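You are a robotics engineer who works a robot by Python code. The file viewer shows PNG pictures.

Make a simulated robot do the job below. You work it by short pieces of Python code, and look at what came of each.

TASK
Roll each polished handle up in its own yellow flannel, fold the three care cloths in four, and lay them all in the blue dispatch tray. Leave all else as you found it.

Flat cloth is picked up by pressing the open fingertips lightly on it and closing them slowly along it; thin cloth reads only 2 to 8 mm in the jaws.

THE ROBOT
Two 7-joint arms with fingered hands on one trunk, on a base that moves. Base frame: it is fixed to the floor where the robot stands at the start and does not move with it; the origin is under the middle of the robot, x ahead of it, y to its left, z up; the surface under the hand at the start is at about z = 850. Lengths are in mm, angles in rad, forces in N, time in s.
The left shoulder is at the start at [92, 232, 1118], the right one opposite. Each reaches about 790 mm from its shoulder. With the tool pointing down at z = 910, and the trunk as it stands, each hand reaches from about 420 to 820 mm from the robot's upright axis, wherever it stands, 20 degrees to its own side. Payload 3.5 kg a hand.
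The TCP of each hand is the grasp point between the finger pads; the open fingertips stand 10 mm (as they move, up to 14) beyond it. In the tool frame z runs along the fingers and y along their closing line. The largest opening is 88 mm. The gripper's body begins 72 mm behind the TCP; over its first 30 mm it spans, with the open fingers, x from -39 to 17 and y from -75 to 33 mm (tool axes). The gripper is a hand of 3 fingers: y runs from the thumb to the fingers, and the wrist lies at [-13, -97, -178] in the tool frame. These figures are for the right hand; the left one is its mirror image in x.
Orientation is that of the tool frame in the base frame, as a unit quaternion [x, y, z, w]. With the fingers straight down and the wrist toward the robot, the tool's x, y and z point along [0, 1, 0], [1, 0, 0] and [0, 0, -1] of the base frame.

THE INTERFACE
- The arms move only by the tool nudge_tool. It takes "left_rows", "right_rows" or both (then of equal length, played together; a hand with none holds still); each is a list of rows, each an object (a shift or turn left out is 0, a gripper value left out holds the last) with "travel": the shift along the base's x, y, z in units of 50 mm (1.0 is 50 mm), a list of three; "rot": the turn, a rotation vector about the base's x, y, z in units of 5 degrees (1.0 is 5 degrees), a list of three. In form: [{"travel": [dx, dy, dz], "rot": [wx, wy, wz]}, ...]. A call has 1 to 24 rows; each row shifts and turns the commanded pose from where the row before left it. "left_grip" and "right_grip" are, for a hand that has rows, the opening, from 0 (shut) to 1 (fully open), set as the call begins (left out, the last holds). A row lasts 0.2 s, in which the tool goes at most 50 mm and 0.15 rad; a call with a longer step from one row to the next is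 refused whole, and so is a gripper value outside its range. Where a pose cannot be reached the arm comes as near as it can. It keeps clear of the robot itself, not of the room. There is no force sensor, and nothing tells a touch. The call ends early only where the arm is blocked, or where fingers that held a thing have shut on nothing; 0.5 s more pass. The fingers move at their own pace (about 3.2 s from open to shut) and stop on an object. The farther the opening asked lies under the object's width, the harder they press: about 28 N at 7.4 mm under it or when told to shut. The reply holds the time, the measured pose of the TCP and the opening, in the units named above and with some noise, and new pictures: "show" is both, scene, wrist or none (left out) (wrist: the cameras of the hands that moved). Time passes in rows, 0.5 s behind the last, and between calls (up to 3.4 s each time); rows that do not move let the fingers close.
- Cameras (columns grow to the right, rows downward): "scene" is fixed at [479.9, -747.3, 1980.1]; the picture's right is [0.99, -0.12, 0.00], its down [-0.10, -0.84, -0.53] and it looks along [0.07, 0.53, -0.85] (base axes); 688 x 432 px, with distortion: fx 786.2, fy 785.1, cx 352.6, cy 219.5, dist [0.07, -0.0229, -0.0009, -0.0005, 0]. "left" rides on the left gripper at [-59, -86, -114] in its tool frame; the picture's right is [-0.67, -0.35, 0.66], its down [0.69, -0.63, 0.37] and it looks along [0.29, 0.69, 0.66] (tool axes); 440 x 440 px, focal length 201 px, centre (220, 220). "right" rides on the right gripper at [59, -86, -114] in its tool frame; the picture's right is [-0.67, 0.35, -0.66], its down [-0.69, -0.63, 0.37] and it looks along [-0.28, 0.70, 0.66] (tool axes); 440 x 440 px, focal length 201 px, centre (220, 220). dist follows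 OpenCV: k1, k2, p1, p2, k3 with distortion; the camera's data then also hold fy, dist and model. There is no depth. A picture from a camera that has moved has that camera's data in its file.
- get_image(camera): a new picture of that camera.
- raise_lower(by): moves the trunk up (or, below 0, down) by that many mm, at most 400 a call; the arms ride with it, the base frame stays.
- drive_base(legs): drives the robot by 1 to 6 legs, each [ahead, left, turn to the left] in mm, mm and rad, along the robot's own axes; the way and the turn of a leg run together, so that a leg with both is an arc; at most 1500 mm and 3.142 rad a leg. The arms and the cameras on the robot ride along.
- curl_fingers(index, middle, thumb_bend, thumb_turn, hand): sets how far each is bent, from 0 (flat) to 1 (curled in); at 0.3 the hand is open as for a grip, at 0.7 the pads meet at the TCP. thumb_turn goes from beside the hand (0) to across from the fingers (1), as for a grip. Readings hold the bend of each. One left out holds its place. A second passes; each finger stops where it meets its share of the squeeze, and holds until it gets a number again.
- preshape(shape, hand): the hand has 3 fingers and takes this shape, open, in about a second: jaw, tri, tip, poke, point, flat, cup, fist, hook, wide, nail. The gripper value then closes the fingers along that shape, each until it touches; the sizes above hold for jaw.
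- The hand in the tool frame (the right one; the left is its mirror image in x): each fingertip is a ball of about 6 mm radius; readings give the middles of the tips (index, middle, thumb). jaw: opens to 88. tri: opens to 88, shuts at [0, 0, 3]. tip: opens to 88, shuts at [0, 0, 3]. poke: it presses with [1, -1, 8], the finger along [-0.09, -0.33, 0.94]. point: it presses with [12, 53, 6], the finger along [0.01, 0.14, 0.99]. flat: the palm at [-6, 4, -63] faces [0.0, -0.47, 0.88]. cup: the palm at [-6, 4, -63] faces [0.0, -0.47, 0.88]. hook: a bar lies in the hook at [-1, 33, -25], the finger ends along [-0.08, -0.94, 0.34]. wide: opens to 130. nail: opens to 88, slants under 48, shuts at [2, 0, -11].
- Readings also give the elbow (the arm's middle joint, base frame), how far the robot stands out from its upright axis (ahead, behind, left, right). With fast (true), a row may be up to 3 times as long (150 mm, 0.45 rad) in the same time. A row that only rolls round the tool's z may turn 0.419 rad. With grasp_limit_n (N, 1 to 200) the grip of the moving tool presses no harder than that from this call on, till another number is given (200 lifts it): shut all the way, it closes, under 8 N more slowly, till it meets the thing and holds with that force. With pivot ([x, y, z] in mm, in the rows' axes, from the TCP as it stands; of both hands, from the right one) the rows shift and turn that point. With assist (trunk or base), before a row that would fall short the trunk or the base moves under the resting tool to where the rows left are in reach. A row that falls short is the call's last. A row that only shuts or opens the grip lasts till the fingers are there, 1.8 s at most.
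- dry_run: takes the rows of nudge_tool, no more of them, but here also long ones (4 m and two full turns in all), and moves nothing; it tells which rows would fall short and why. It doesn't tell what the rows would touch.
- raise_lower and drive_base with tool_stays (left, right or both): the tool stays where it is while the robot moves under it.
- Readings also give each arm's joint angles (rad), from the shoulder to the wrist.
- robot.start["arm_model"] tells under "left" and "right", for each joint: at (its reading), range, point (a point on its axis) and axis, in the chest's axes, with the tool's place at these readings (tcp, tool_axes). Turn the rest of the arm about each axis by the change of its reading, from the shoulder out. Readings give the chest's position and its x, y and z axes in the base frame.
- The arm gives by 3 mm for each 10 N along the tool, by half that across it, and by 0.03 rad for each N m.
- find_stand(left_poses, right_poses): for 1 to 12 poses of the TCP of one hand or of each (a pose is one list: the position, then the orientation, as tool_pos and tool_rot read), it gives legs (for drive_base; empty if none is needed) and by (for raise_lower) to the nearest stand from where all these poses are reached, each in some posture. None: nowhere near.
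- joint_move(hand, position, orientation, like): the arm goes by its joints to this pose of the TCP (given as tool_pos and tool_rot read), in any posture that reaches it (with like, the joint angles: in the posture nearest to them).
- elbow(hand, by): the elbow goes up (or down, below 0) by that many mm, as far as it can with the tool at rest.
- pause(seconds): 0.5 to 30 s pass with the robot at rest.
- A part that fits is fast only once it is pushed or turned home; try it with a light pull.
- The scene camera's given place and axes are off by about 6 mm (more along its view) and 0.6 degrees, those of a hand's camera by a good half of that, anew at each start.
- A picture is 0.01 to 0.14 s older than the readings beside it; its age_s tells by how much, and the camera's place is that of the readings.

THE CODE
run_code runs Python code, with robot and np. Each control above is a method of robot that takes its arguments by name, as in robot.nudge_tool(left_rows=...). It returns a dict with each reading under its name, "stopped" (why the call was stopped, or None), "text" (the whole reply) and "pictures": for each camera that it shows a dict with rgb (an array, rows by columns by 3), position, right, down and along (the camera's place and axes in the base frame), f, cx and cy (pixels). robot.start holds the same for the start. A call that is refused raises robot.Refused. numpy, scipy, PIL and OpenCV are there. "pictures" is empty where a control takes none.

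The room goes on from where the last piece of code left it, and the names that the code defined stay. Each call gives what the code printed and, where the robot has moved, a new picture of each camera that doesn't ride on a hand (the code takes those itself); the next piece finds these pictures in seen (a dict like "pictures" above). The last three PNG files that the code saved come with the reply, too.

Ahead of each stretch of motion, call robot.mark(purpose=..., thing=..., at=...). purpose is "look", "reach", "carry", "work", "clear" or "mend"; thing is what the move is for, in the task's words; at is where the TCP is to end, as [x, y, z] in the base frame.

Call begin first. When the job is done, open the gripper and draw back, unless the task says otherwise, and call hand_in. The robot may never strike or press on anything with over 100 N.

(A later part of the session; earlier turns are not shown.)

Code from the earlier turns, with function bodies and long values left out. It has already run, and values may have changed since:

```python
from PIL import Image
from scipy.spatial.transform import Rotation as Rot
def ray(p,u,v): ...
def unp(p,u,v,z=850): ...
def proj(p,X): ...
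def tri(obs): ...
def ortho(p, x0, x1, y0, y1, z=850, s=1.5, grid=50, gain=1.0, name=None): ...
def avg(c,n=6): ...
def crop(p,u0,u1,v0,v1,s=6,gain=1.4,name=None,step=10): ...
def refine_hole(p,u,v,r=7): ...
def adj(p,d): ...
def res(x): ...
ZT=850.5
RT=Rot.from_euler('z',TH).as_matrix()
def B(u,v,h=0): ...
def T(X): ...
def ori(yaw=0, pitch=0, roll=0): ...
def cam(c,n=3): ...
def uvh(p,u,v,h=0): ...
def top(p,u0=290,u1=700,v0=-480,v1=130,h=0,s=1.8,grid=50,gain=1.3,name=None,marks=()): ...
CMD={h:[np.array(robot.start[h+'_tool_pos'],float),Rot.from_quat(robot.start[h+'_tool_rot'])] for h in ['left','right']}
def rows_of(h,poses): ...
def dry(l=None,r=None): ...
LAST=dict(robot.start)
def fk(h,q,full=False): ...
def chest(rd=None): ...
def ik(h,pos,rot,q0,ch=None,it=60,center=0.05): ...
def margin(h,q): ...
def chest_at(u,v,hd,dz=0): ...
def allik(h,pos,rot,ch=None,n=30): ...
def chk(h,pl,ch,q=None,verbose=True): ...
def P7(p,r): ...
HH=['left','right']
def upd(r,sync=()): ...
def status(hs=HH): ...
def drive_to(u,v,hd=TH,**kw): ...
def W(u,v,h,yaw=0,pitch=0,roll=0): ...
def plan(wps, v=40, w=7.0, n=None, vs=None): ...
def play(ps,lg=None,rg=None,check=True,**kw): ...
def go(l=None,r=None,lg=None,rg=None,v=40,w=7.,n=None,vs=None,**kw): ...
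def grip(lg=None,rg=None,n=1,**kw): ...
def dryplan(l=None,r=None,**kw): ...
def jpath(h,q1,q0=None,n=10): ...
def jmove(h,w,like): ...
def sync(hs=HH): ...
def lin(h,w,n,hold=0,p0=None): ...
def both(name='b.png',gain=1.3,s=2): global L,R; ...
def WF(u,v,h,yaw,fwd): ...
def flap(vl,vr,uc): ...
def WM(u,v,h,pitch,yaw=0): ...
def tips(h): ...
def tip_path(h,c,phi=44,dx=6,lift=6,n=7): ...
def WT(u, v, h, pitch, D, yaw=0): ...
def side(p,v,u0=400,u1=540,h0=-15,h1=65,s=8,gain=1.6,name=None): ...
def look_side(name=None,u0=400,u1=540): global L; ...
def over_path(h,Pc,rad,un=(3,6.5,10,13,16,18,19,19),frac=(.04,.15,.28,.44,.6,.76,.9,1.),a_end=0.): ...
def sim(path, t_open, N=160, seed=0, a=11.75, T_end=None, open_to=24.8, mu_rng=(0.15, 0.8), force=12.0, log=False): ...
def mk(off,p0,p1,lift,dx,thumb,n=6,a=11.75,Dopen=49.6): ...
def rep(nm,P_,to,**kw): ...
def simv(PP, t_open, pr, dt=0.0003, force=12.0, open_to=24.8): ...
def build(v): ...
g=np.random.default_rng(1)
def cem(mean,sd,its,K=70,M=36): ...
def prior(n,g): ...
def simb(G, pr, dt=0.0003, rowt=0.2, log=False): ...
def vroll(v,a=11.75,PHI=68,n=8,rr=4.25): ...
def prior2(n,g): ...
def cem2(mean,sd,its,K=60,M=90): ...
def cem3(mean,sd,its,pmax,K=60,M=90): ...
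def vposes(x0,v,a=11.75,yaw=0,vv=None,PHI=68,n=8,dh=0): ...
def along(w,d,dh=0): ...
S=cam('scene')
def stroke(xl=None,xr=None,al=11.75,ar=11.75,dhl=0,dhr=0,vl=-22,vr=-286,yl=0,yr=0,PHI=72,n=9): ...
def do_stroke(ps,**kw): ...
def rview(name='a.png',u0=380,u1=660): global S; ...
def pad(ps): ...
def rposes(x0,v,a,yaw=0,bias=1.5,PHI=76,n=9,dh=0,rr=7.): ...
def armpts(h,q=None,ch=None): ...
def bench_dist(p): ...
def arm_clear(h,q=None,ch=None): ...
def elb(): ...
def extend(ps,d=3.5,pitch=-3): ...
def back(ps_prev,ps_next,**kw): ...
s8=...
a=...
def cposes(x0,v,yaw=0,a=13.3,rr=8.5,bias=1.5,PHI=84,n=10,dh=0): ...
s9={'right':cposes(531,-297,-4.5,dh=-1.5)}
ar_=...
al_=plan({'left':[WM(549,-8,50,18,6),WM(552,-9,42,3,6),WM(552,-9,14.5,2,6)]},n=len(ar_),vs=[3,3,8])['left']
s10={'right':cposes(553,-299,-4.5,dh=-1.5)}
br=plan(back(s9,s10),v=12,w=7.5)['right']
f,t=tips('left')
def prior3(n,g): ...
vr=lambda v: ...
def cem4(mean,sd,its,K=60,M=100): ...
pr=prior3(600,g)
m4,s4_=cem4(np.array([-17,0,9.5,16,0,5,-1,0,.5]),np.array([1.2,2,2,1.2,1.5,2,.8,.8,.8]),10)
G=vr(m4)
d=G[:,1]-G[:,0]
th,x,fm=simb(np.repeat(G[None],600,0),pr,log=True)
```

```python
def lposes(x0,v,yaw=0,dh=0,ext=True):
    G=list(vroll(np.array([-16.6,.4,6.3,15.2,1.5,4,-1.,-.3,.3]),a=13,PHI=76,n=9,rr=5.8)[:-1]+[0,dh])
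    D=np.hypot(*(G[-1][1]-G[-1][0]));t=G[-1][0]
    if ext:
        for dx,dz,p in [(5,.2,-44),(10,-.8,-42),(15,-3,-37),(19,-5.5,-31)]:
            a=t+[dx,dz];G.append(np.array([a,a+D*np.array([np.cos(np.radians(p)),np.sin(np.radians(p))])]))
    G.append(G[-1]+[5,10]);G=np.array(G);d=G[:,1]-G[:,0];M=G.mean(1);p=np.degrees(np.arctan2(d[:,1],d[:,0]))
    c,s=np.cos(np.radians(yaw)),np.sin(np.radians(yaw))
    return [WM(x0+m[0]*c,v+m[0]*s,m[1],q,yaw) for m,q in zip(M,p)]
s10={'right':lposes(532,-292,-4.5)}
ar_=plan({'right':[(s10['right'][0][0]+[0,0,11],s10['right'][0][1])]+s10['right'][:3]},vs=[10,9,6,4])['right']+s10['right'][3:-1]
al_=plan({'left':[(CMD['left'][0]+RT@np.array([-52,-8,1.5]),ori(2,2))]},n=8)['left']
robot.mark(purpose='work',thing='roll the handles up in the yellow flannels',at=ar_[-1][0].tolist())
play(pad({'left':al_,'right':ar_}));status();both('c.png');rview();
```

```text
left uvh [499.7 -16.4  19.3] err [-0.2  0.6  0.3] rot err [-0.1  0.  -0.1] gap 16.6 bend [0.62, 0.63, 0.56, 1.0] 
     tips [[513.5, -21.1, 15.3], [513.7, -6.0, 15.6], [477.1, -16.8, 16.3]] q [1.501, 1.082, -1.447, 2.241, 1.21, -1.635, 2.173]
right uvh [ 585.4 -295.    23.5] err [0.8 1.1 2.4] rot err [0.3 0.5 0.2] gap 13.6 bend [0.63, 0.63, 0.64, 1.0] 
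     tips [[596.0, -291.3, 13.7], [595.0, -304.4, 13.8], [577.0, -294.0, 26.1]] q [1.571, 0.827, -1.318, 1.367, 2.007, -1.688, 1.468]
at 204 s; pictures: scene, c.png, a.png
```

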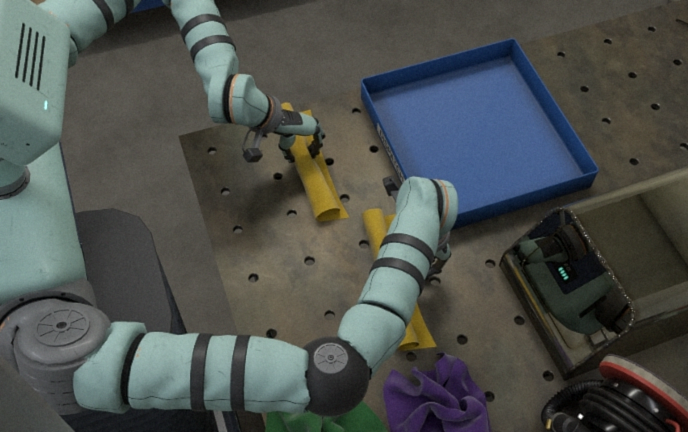

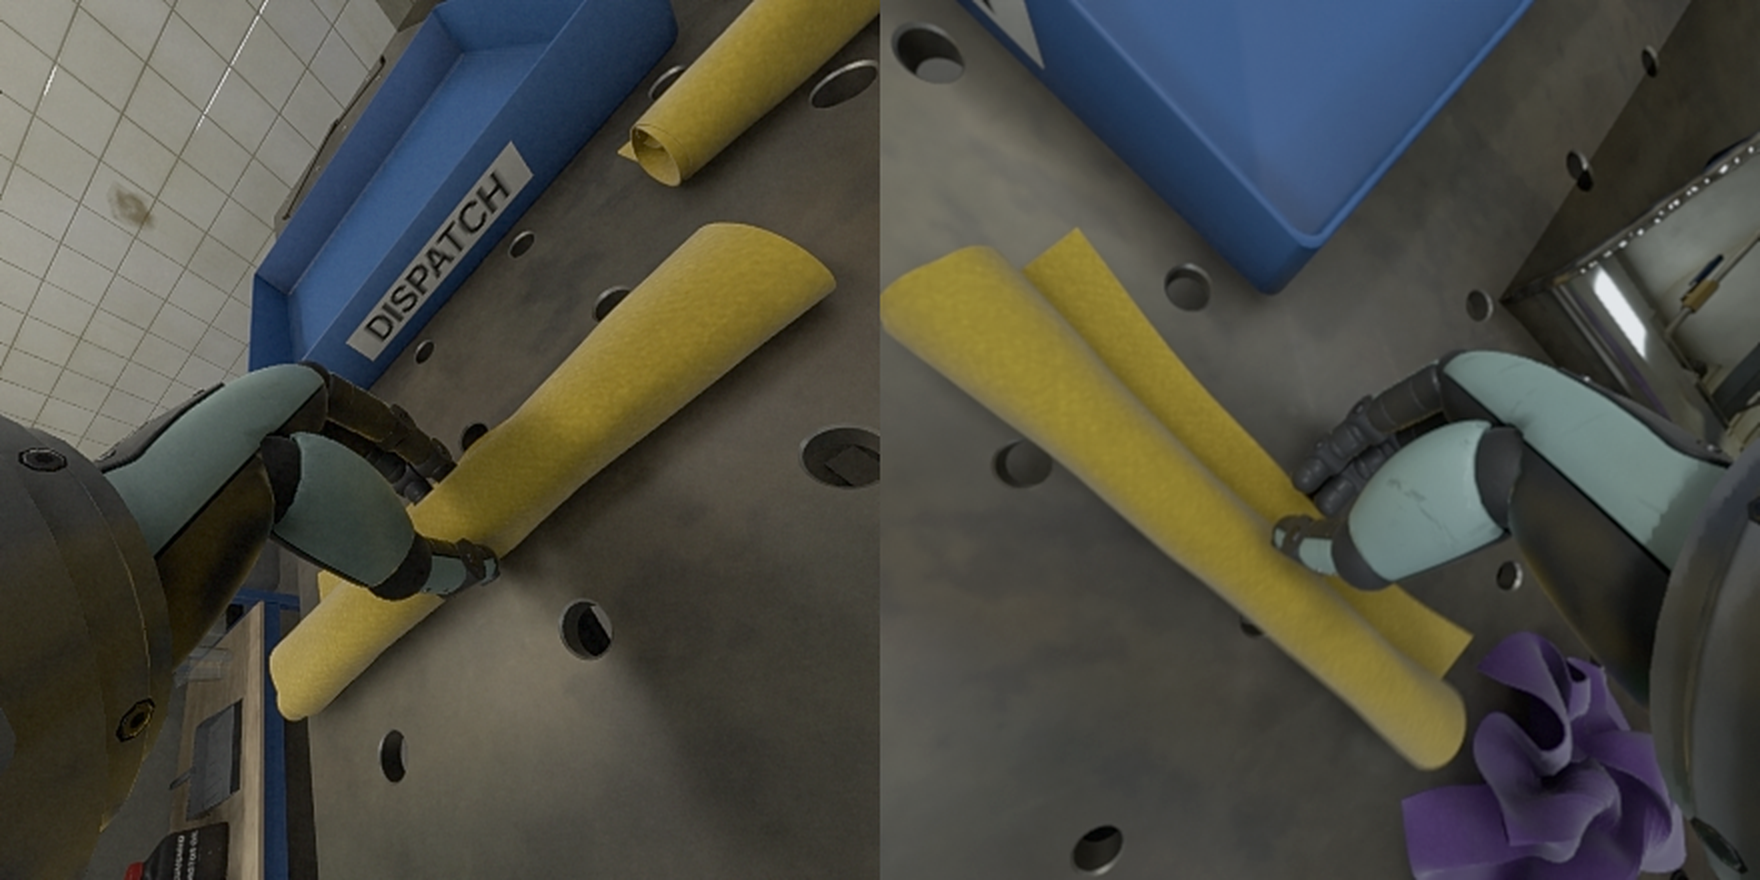

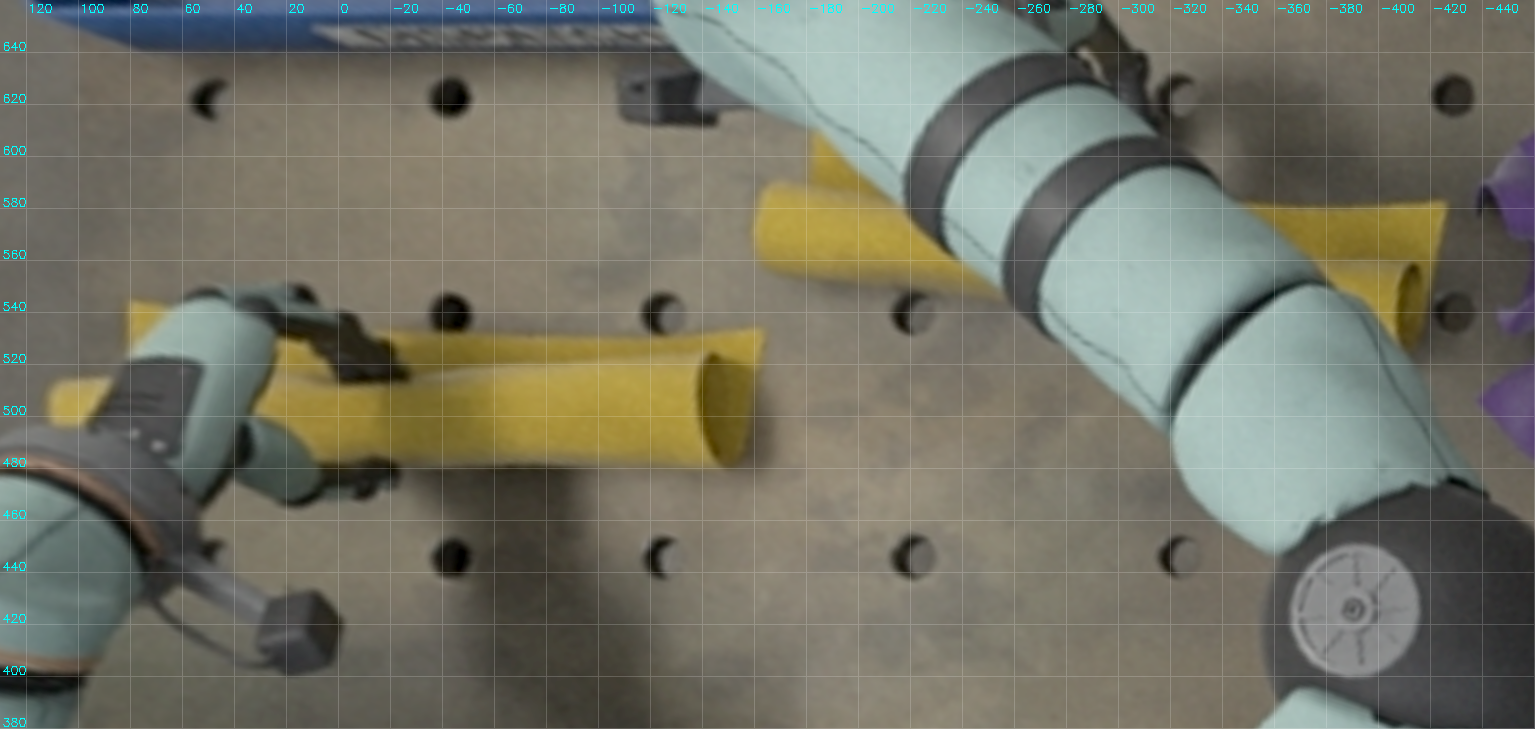

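```python
import inspect
status()
```

```text
left uvh [499.7 -16.4  19.3] err [-0.2  0.6  0.3] rot err [-0.1  0.  -0.1] gap 16.6 bend [0.62, 0.63, 0.56, 1.0] 
     tips [[513.5, -21.1, 15.3], [513.7, -6.0, 15.6], [477.1, -16.8, 16.3]] q [1.501, 1.082, -1.447, 2.241, 1.21, -1.635, 2.173]
right uvh [ 585.4 -295.    23.5] err [0.8 1.1 2.4] rot err [0.3 0.5 0.2] gap 13.6 bend [0.63, 0.63, 0.64, 1.0] 
     tips [[596.0, -291.3, 13.7], [595.0, -304.4, 13.8], [577.0, -294.0, 26.1]] q [1.571, 0.827, -1.318, 1.367, 2.007, -1.688, 1.468]
at 204 s; pictures: none, as the robot has not moved
```

```python
rview('a.png');both('b.png');Image.fromarray(S['rgb']).resize((1376,864),Image.LANCZOS).save('c.png')
elb()
```

```text
elbows [array([342., 267., 264.]), array([ 385., -508.,  258.])] [196, 229]
at 209 s; pictures: a.png, b.png, c.png
```

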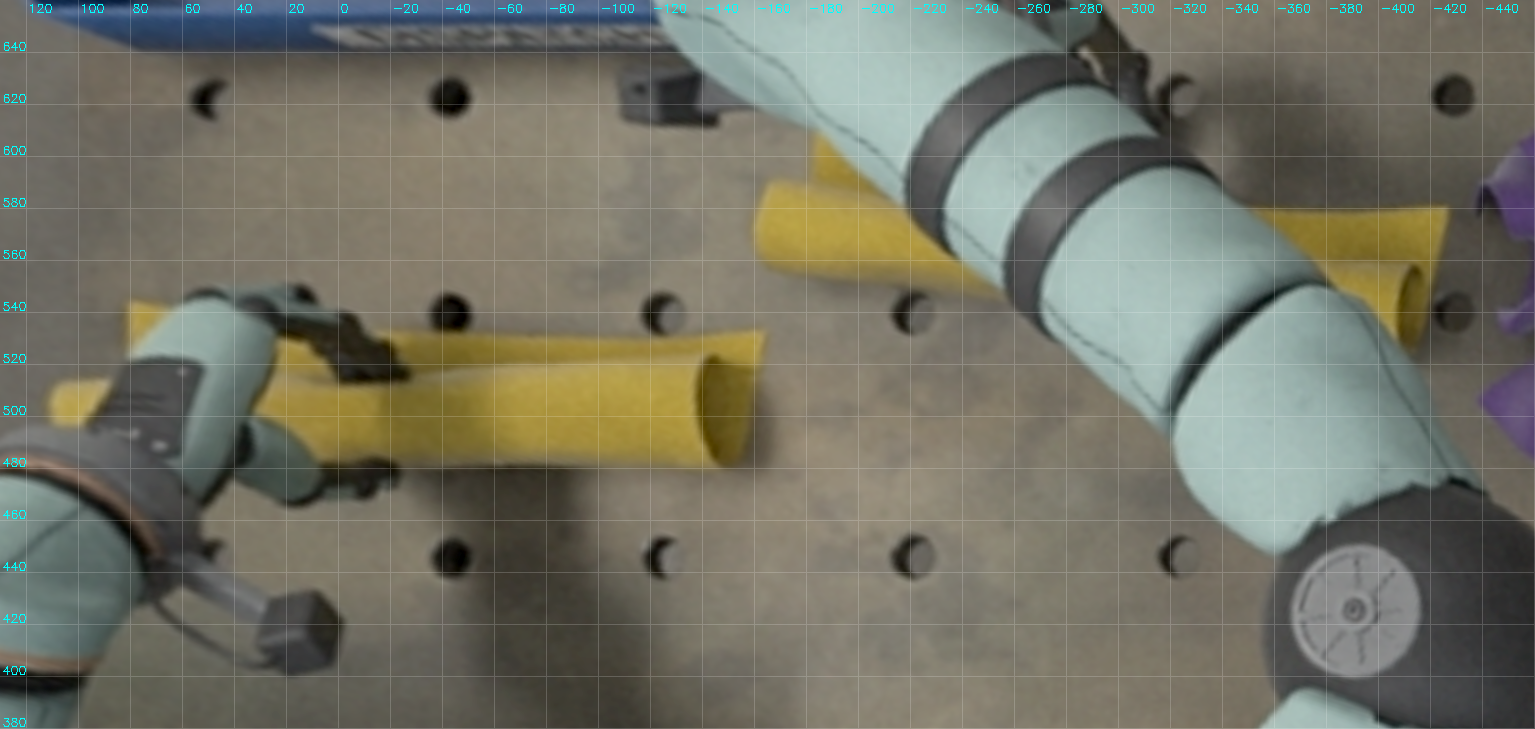

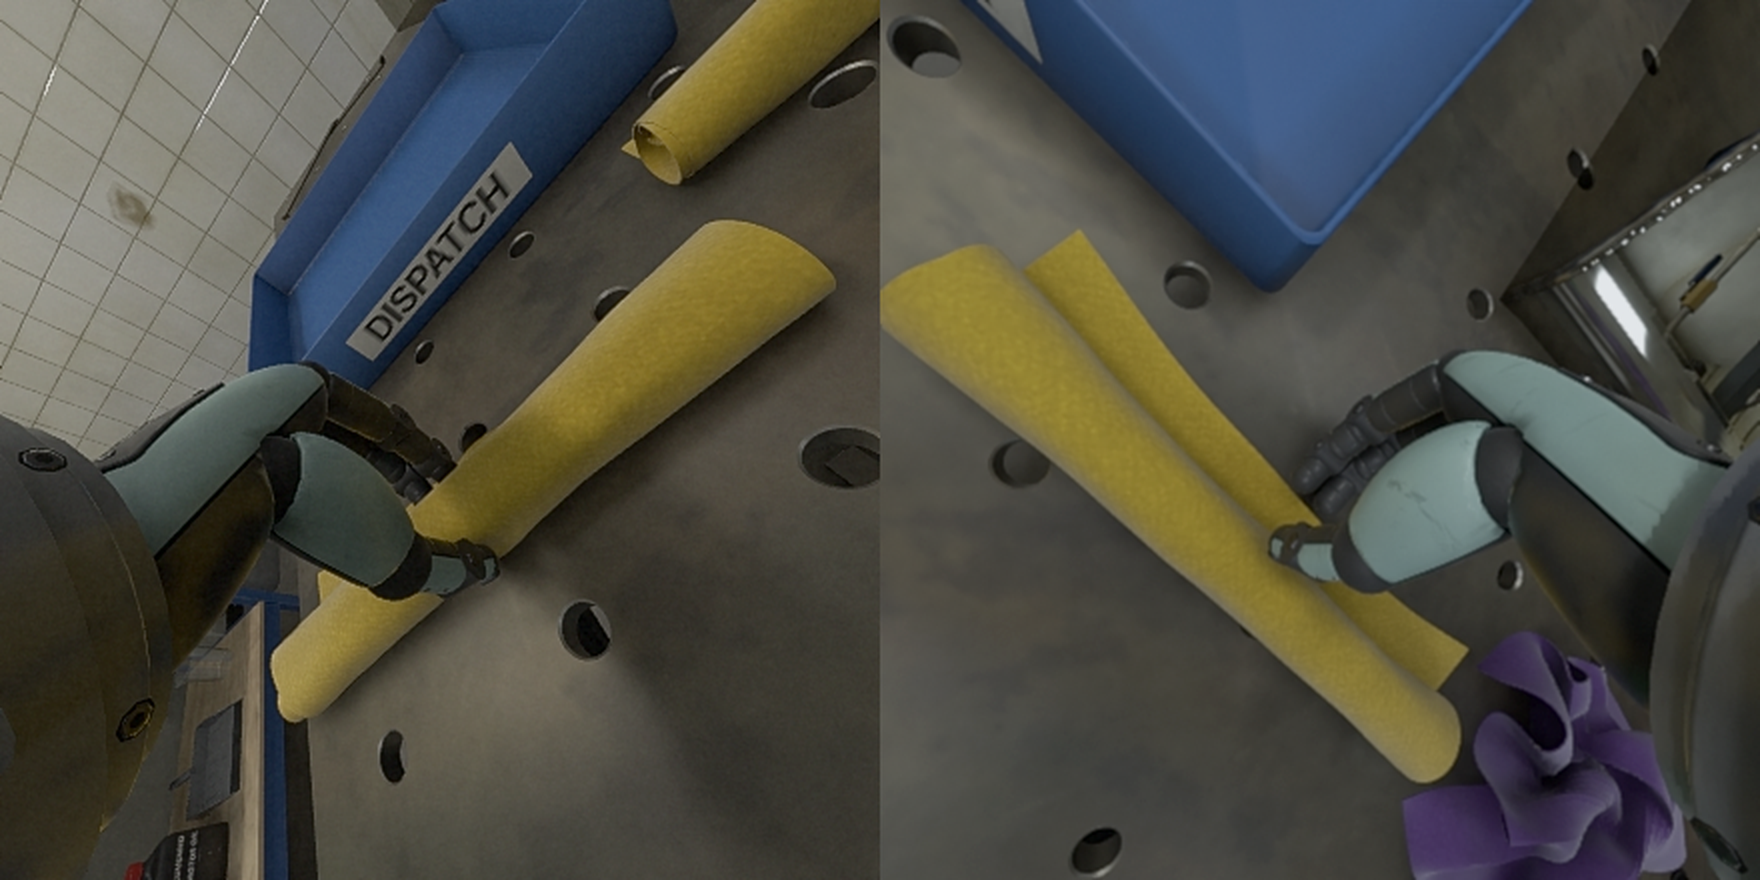

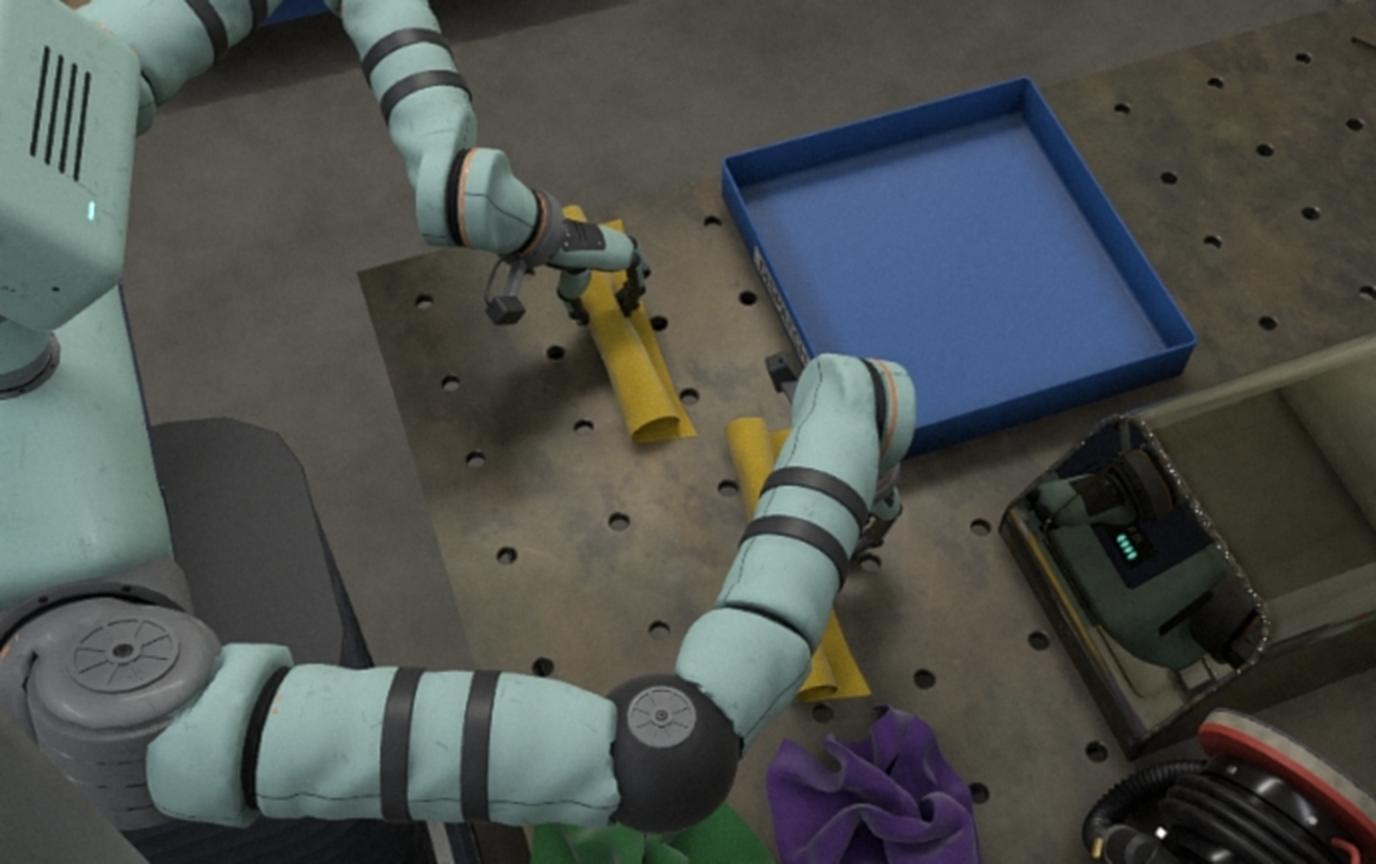

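```python
s11={'left':rposes(495.3,-16,12.4,1.5,bias=5,rr=4.6,PHI=76,n=10),'right':lposes(558,-293,-5.5)}
robot.mark(purpose='work',thing='yellow flannels with handles: last turn of the roll',at=s11['left'][0][0].tolist())
upR=s10['right'][-1]
pl=[tuple(CMD['left'])]*2+lin('left',W(497,-16,46,2,8),3)
pr=lin('right',(upR[0]+[0,0,3],upR[1]),2)
pr+=lin('right',(upR[0]+RT@np.array([-4,0,22.]),Rot.concatenate([upR[1],s11['right'][0][1]]).mean([.75,.25])),3,p0=pr[-1])
play({'left':pl,'right':pr},lg=30)
n0={h:s11[h][0] for h in HH}
go(l=[(n0['left'][0]+[0,0,11],n0['left'][1])],r=[(n0['right'][0]+[0,0,11],n0['right'][1])],lg=15,v=25,w=7.5)
status();rview('a.png');both('b.png')
```

```text
left uvh [484.3 -16.5  43.4] err [-0.4 -0.2  0.6] rot err [0.1 0.1 0.2] gap 15.0 bend [0.63, 0.63, 0.63, 1.0] 
     tips [[497.4, -20.6, 47.6], [496.6, -6.8, 47.9], [473.4, -16.6, 34.8]] q [1.344, 1.021, -1.56, 2.471, 0.684, -2.14, 2.597]
right uvh [ 545.9 -291.9   44.3] err [-0.4 -0.   1. ] rot err [-0.   0.2  0.1] gap 14.6 bend [0.63, 0.63, 0.64, 1.0] 
     tips [[559.6, -288.7, 49.3], [558.2, -301.8, 49.3], [536.6, -290.5, 35.0]] q [1.368, 0.983, -1.485, 2.264, 0.682, -1.983, 2.487]
at 212 s; pictures: scene, a.png, b.png
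```

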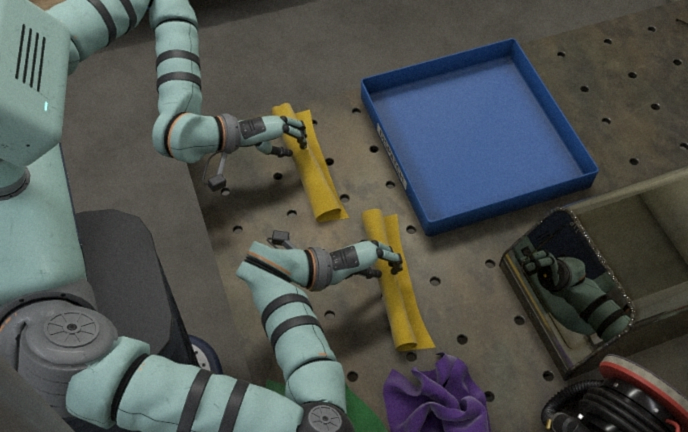

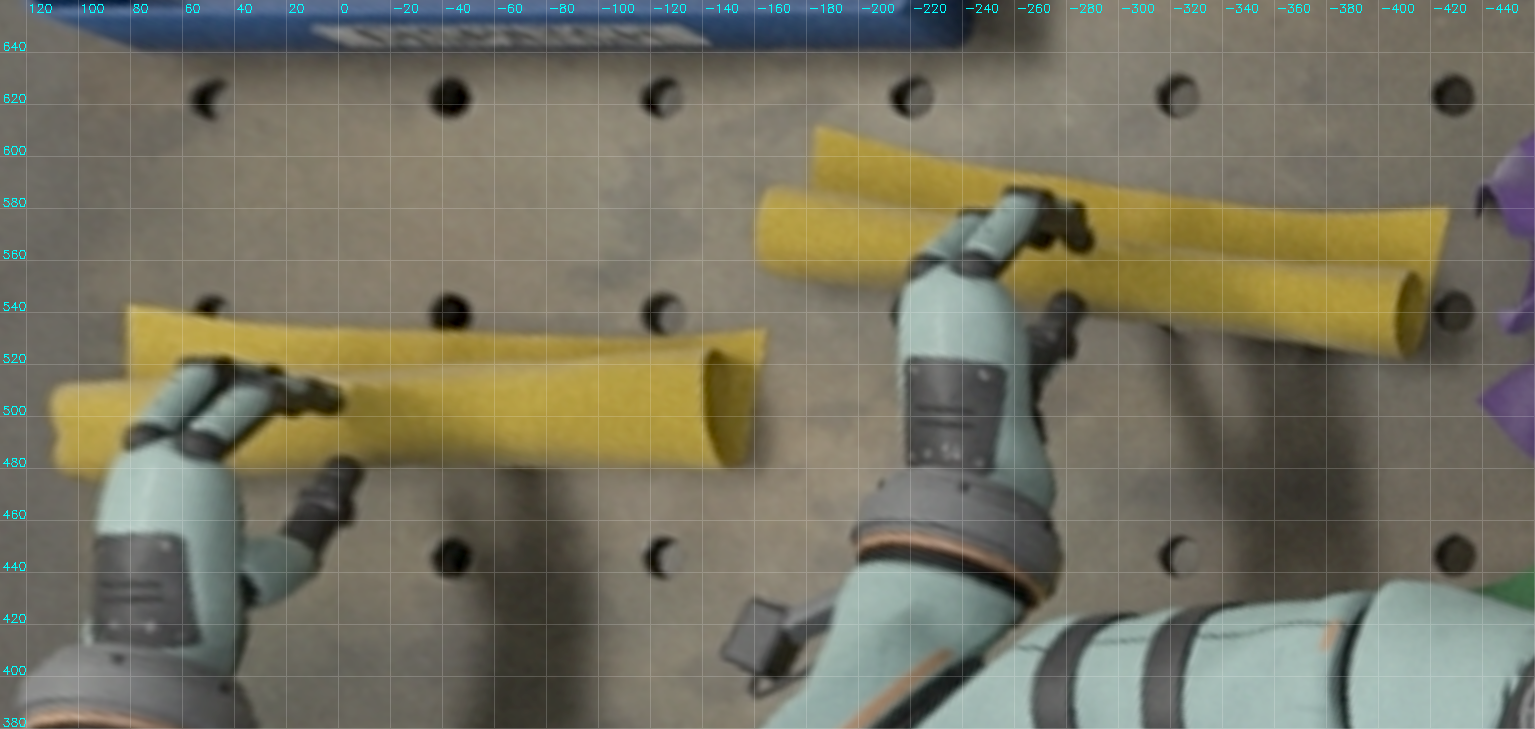

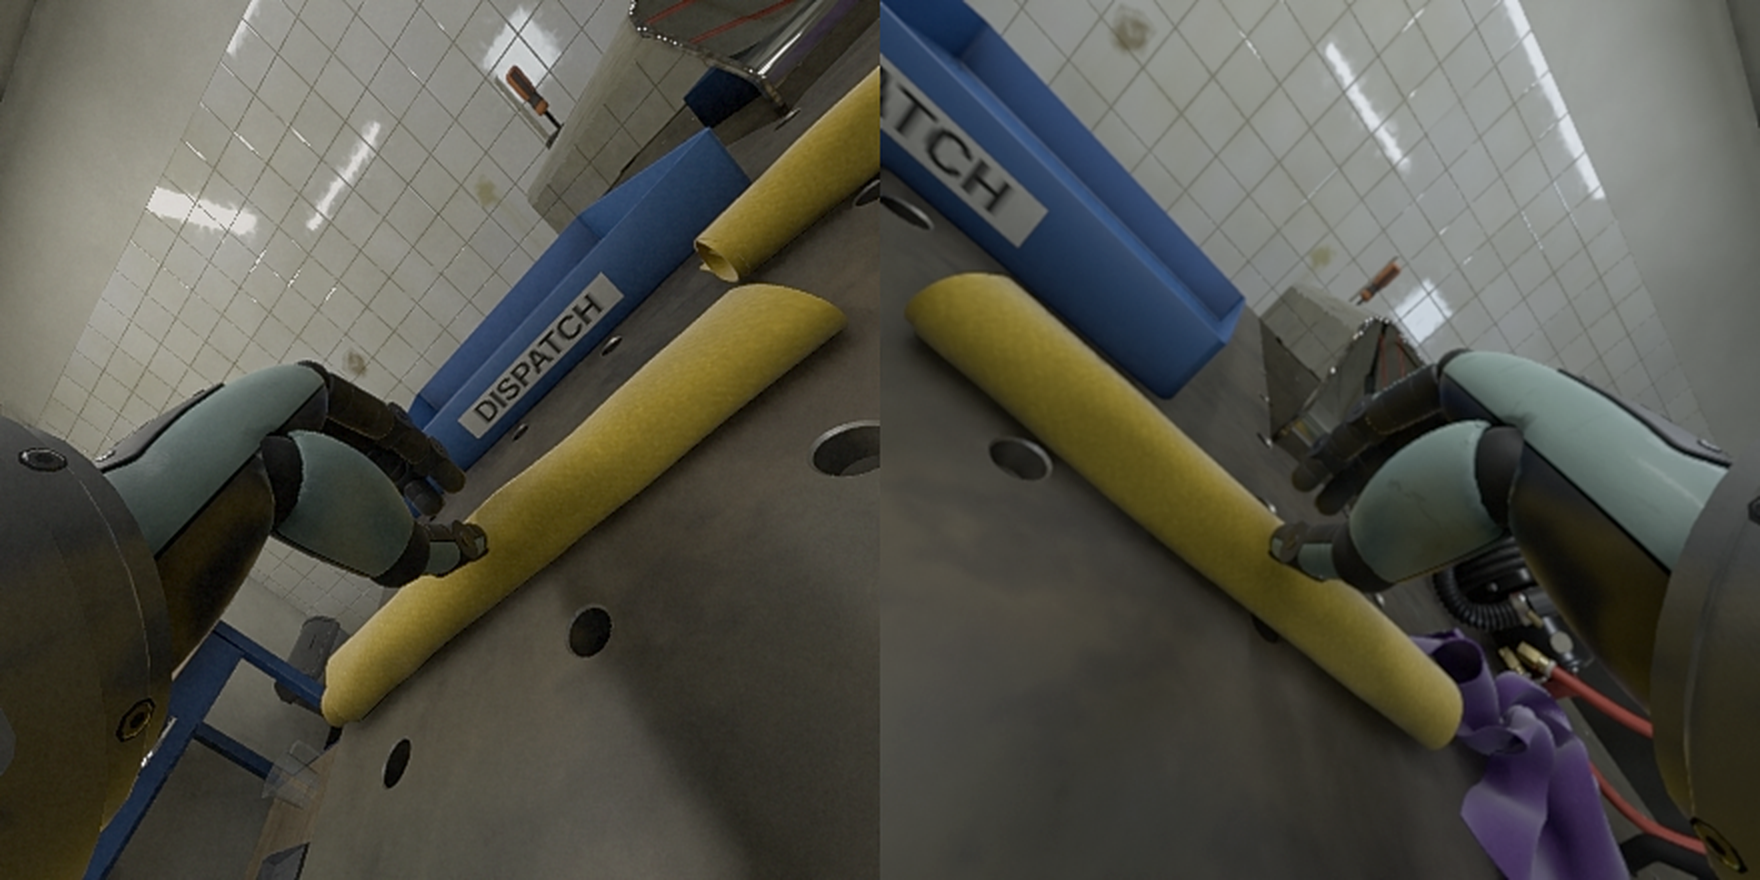

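```python
s11={'left':rposes(496,-16,12.4,1.5,bias=5,rr=4.6,PHI=76,n=10),'right':lposes(556,-293,-6)}
a=plan({h:p[:3] for h,p in s11.items()},vs=[9,6,4],w=7.5)
ps=pad({h:a[h]+s11[h][3:-1] for h in HH})
print({h:len(ps[h]) for h in ps},[T(s11[h][-2][0]).round() for h in HH])
play(ps)
status();rview('a.png');both('b.png')
```

```text
{'left': 18, 'right': 18} [array([529., -15.,  22.]), array([ 608., -299.,   21.])]
left uvh [529.4 -15.5  24.9] err [ 0.1 -0.4  2.6] rot err [-0.2 -0.3 -0.1] gap 15.5 bend [0.63, 0.64, 0.63, 1.0] 
     tips [[537.8, -20.5, 13.4], [536.6, -6.0, 13.8], [518.4, -15.5, 33.3]] q [1.662, 0.866, -1.489, 1.445, 2.272, -1.7, 1.436]
right uvh [ 607.5 -298.5   20.9] err [-1.   0.  -0.2] rot err [0.1 0.2 0. ] gap 15.4 bend [0.65, 0.64, 0.63, 1.0] 
     tips [[616.1, -294.7, 13.2], [615.7, -309.0, 10.8], [594.5, -296.6, 26.3]] q [1.609, 0.784, -1.374, 1.239, 2.026, -1.646, 1.403]
at 217 s; pictures: scene, a.png, b.png
```

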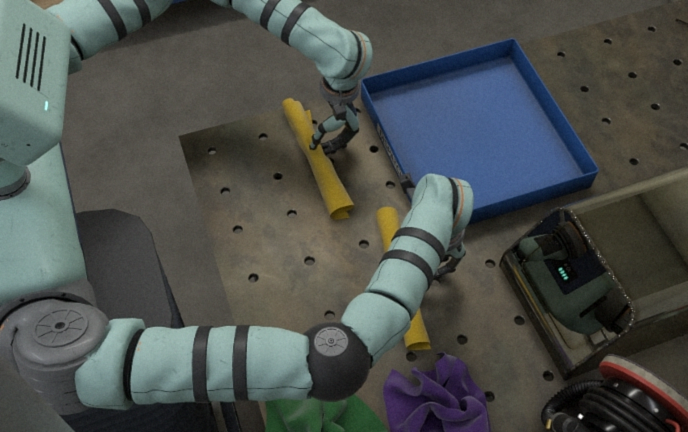

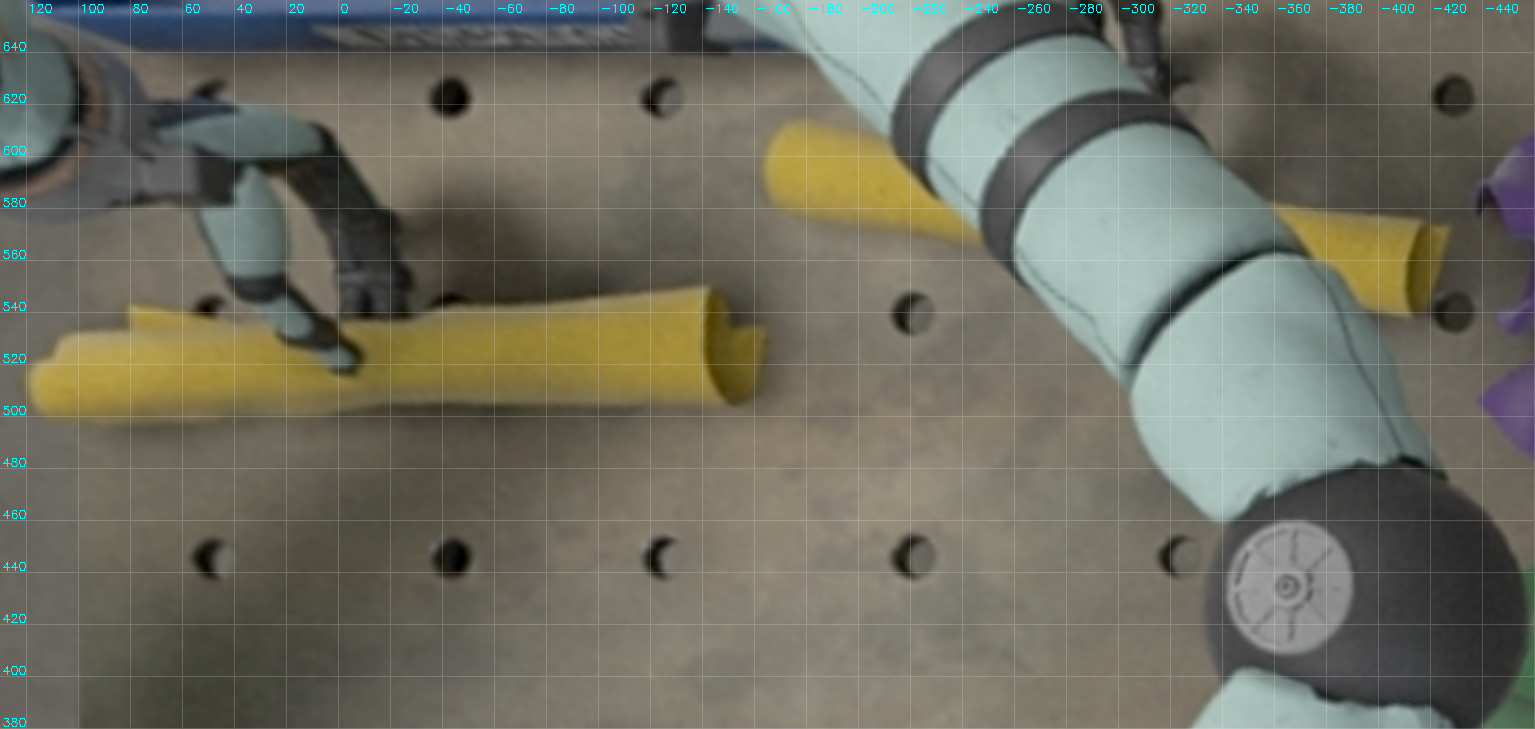

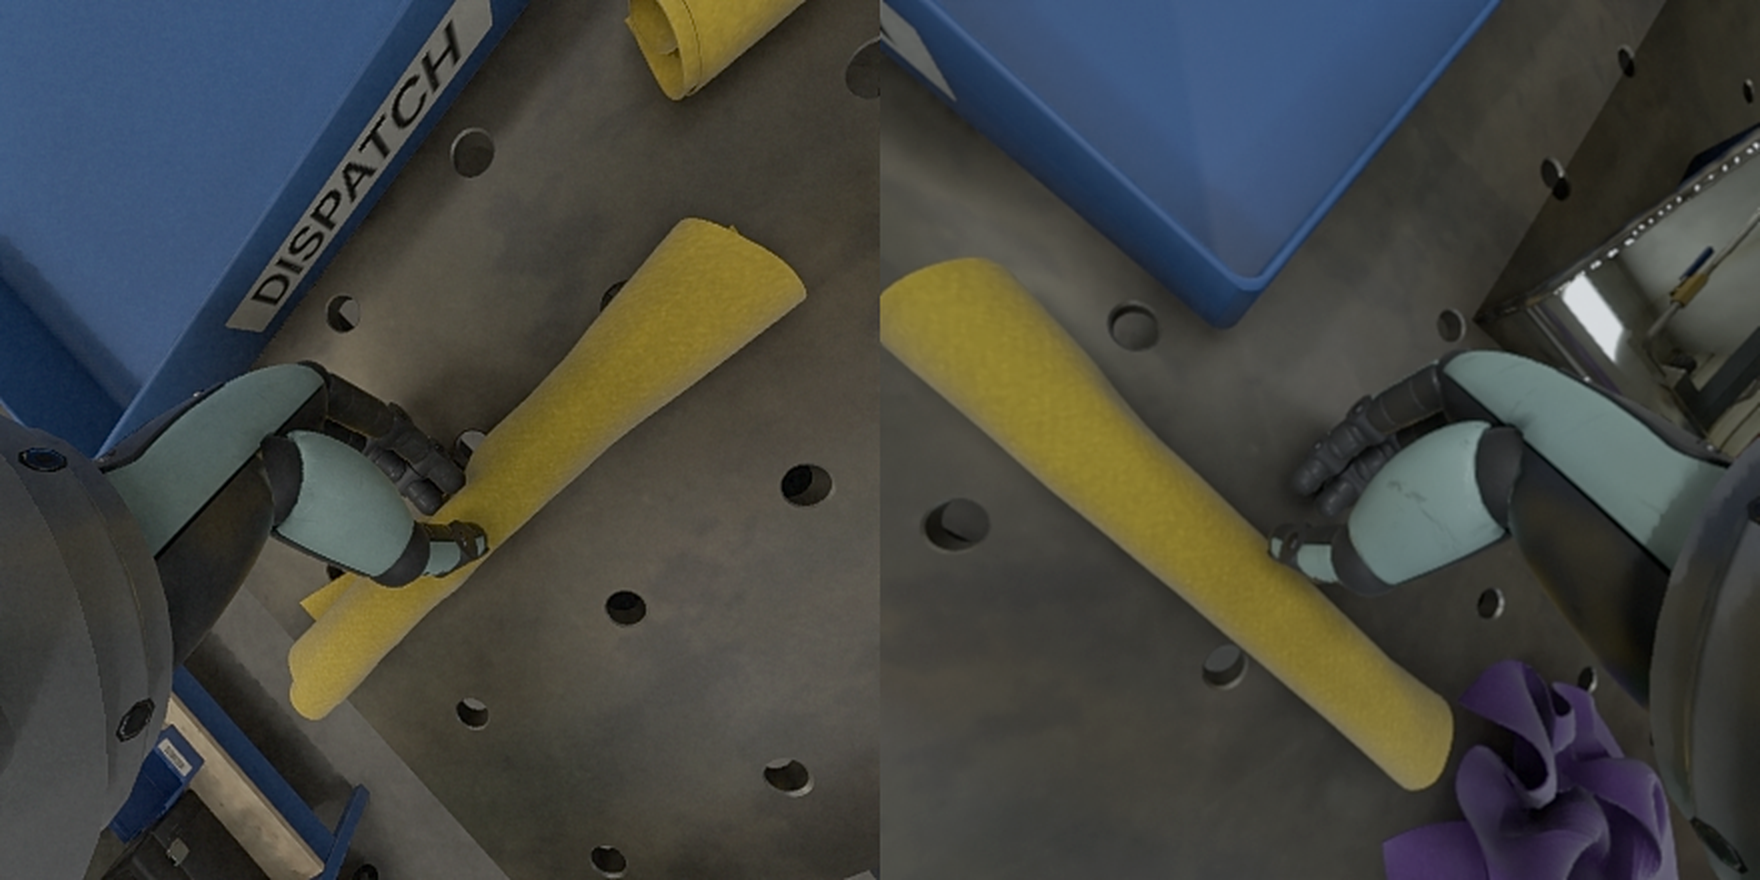

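```python
gl=WM(520.5,-16,14.5,12,2);gr=WM(578,-294,14.5,12,-7)
robot.mark(purpose='reach',thing='rolled flannels with handles',at=gl[0].tolist())
upL=s11['left'][-1];upR=s11['right'][-1]
def up(w,dh,du=0,dv=0): return (w[0]+RT@np.array([du,dv,dh],float),w[1])
ps=plan({'left':[up(upL,3),WM(528,-16,50,-25,2),up(gl,32)],'right':[up(upR,4),WM(602,-297,52,-15,-6),up(gr,32)]},v=14,w=8)
print(len(ps['left']))
play({h:ps[h][:3] for h in HH})
play({h:ps[h][3:] for h in HH},lg=44,rg=44)
status();rview('a.png');both('b.png')
```

```text
11
left uvh [518.9 -14.9  49.6] err [-1.   1.1  0.2] rot err [0.2 0.1 0. ] gap 43.4 bend [0.5, 0.51, 0.5, 1.0] 
     tips [[546.8, -18.9, 52.4], [545.5, -5.3, 52.3], [491.5, -15.9, 41.6]] q [1.602, 1.103, -1.531, 2.283, 1.08, -1.66, 2.276]
right uvh [ 575.9 -293.9   50.8] err [-1.5  0.   1.4] rot err [0.1 0.3 0.2] gap 43.4 bend [0.5, 0.5, 0.5, 1.0] 
     tips [[604.2, -291.4, 53.7], [602.0, -306.7, 53.7], [548.3, -290.8, 43.3]] q [1.571, 1.023, -1.452, 2.056, 1.121, -1.634, 2.187]
at 221 s; pictures: scene, a.png, b.png
```

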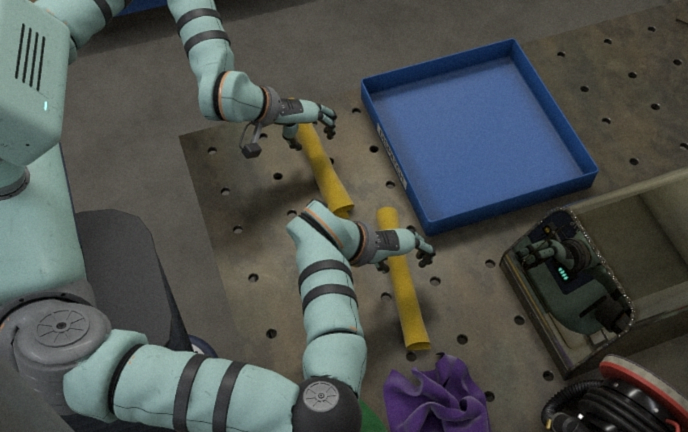

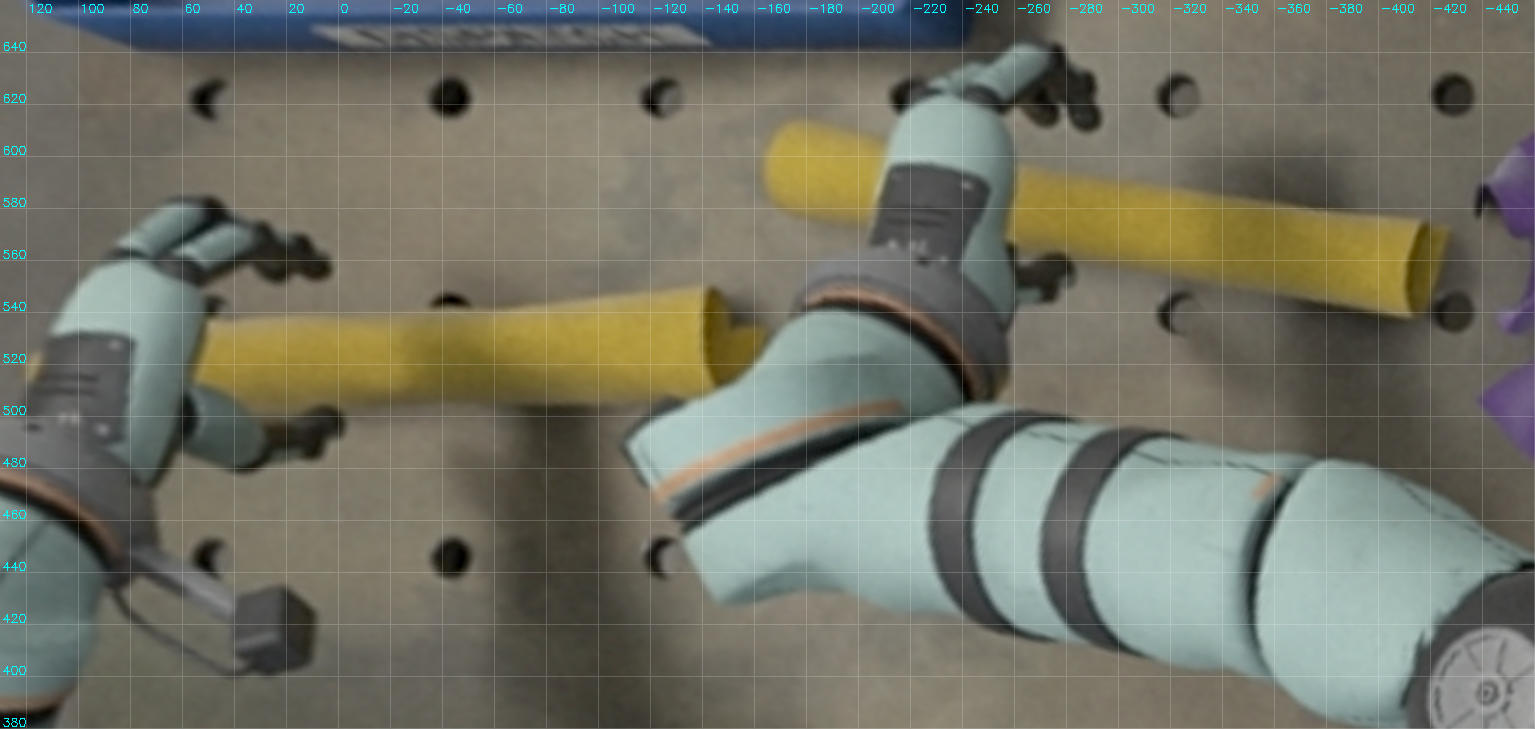

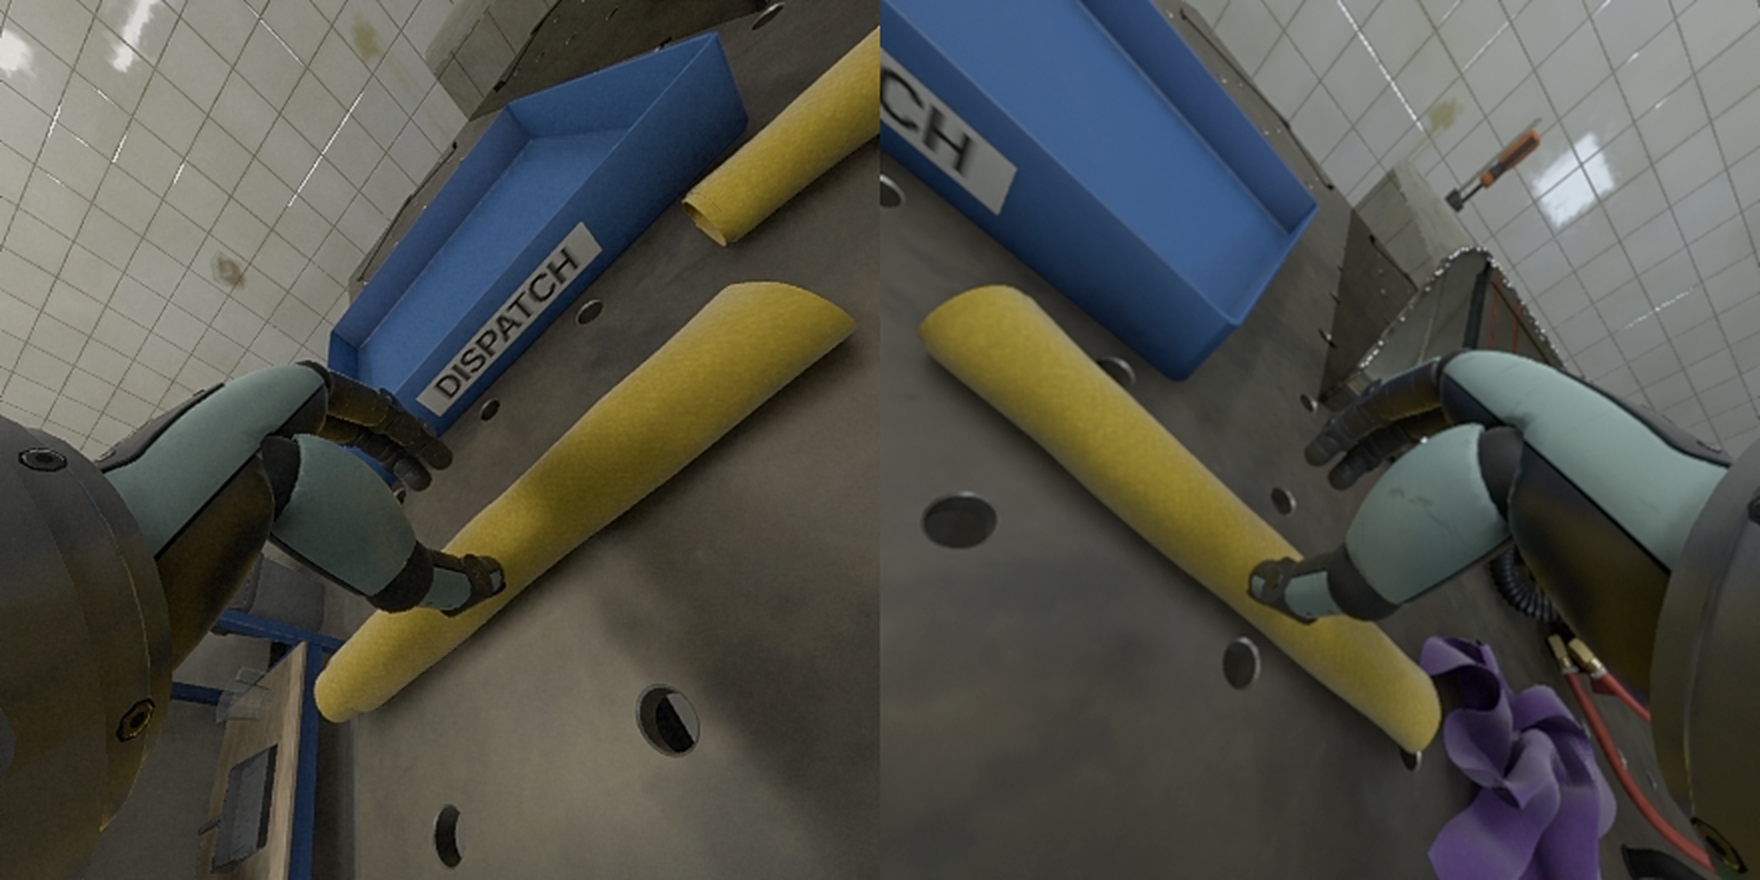

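```python
print(LAST['robot x, y, heading'],T([LAST['robot x, y, heading'][0],LAST['robot x, y, heading'][1],ZT]),[k for k in LAST])
cp,cR=chest(LAST);print(T(cp))
qs={h:np.array(LAST[h+'_joints']) if h+'_joints' in LAST else None for h in HH}
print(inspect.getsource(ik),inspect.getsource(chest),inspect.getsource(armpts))
```

```text
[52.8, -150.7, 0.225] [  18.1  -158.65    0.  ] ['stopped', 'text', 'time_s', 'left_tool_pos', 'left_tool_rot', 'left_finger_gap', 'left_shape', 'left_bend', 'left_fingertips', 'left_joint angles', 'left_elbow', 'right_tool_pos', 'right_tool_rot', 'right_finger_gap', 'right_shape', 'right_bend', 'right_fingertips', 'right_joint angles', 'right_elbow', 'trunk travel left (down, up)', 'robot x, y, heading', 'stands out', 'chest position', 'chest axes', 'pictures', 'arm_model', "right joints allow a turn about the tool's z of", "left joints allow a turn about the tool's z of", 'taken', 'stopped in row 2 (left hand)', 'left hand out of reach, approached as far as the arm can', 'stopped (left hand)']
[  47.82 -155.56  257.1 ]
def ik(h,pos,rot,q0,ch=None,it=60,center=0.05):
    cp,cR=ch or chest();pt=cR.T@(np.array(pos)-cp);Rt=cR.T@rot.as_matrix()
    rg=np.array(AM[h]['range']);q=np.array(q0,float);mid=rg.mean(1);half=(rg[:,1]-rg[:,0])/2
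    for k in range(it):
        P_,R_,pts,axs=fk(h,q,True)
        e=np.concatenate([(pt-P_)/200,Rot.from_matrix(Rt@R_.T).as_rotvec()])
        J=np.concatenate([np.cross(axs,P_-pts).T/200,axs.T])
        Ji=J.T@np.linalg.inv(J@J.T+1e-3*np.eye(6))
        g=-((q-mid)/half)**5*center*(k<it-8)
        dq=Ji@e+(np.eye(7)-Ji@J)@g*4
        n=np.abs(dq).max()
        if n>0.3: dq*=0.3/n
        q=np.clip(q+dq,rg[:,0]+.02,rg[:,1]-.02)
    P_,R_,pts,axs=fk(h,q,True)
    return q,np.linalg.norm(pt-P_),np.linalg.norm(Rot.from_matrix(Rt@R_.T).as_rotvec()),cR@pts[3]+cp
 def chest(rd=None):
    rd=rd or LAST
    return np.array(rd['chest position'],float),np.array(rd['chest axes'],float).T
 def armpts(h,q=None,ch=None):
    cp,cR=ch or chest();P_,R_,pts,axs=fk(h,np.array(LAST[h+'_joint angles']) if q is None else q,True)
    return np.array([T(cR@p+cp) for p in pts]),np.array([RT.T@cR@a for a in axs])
at 221 s; pictures: none, as the robot has not moved
```

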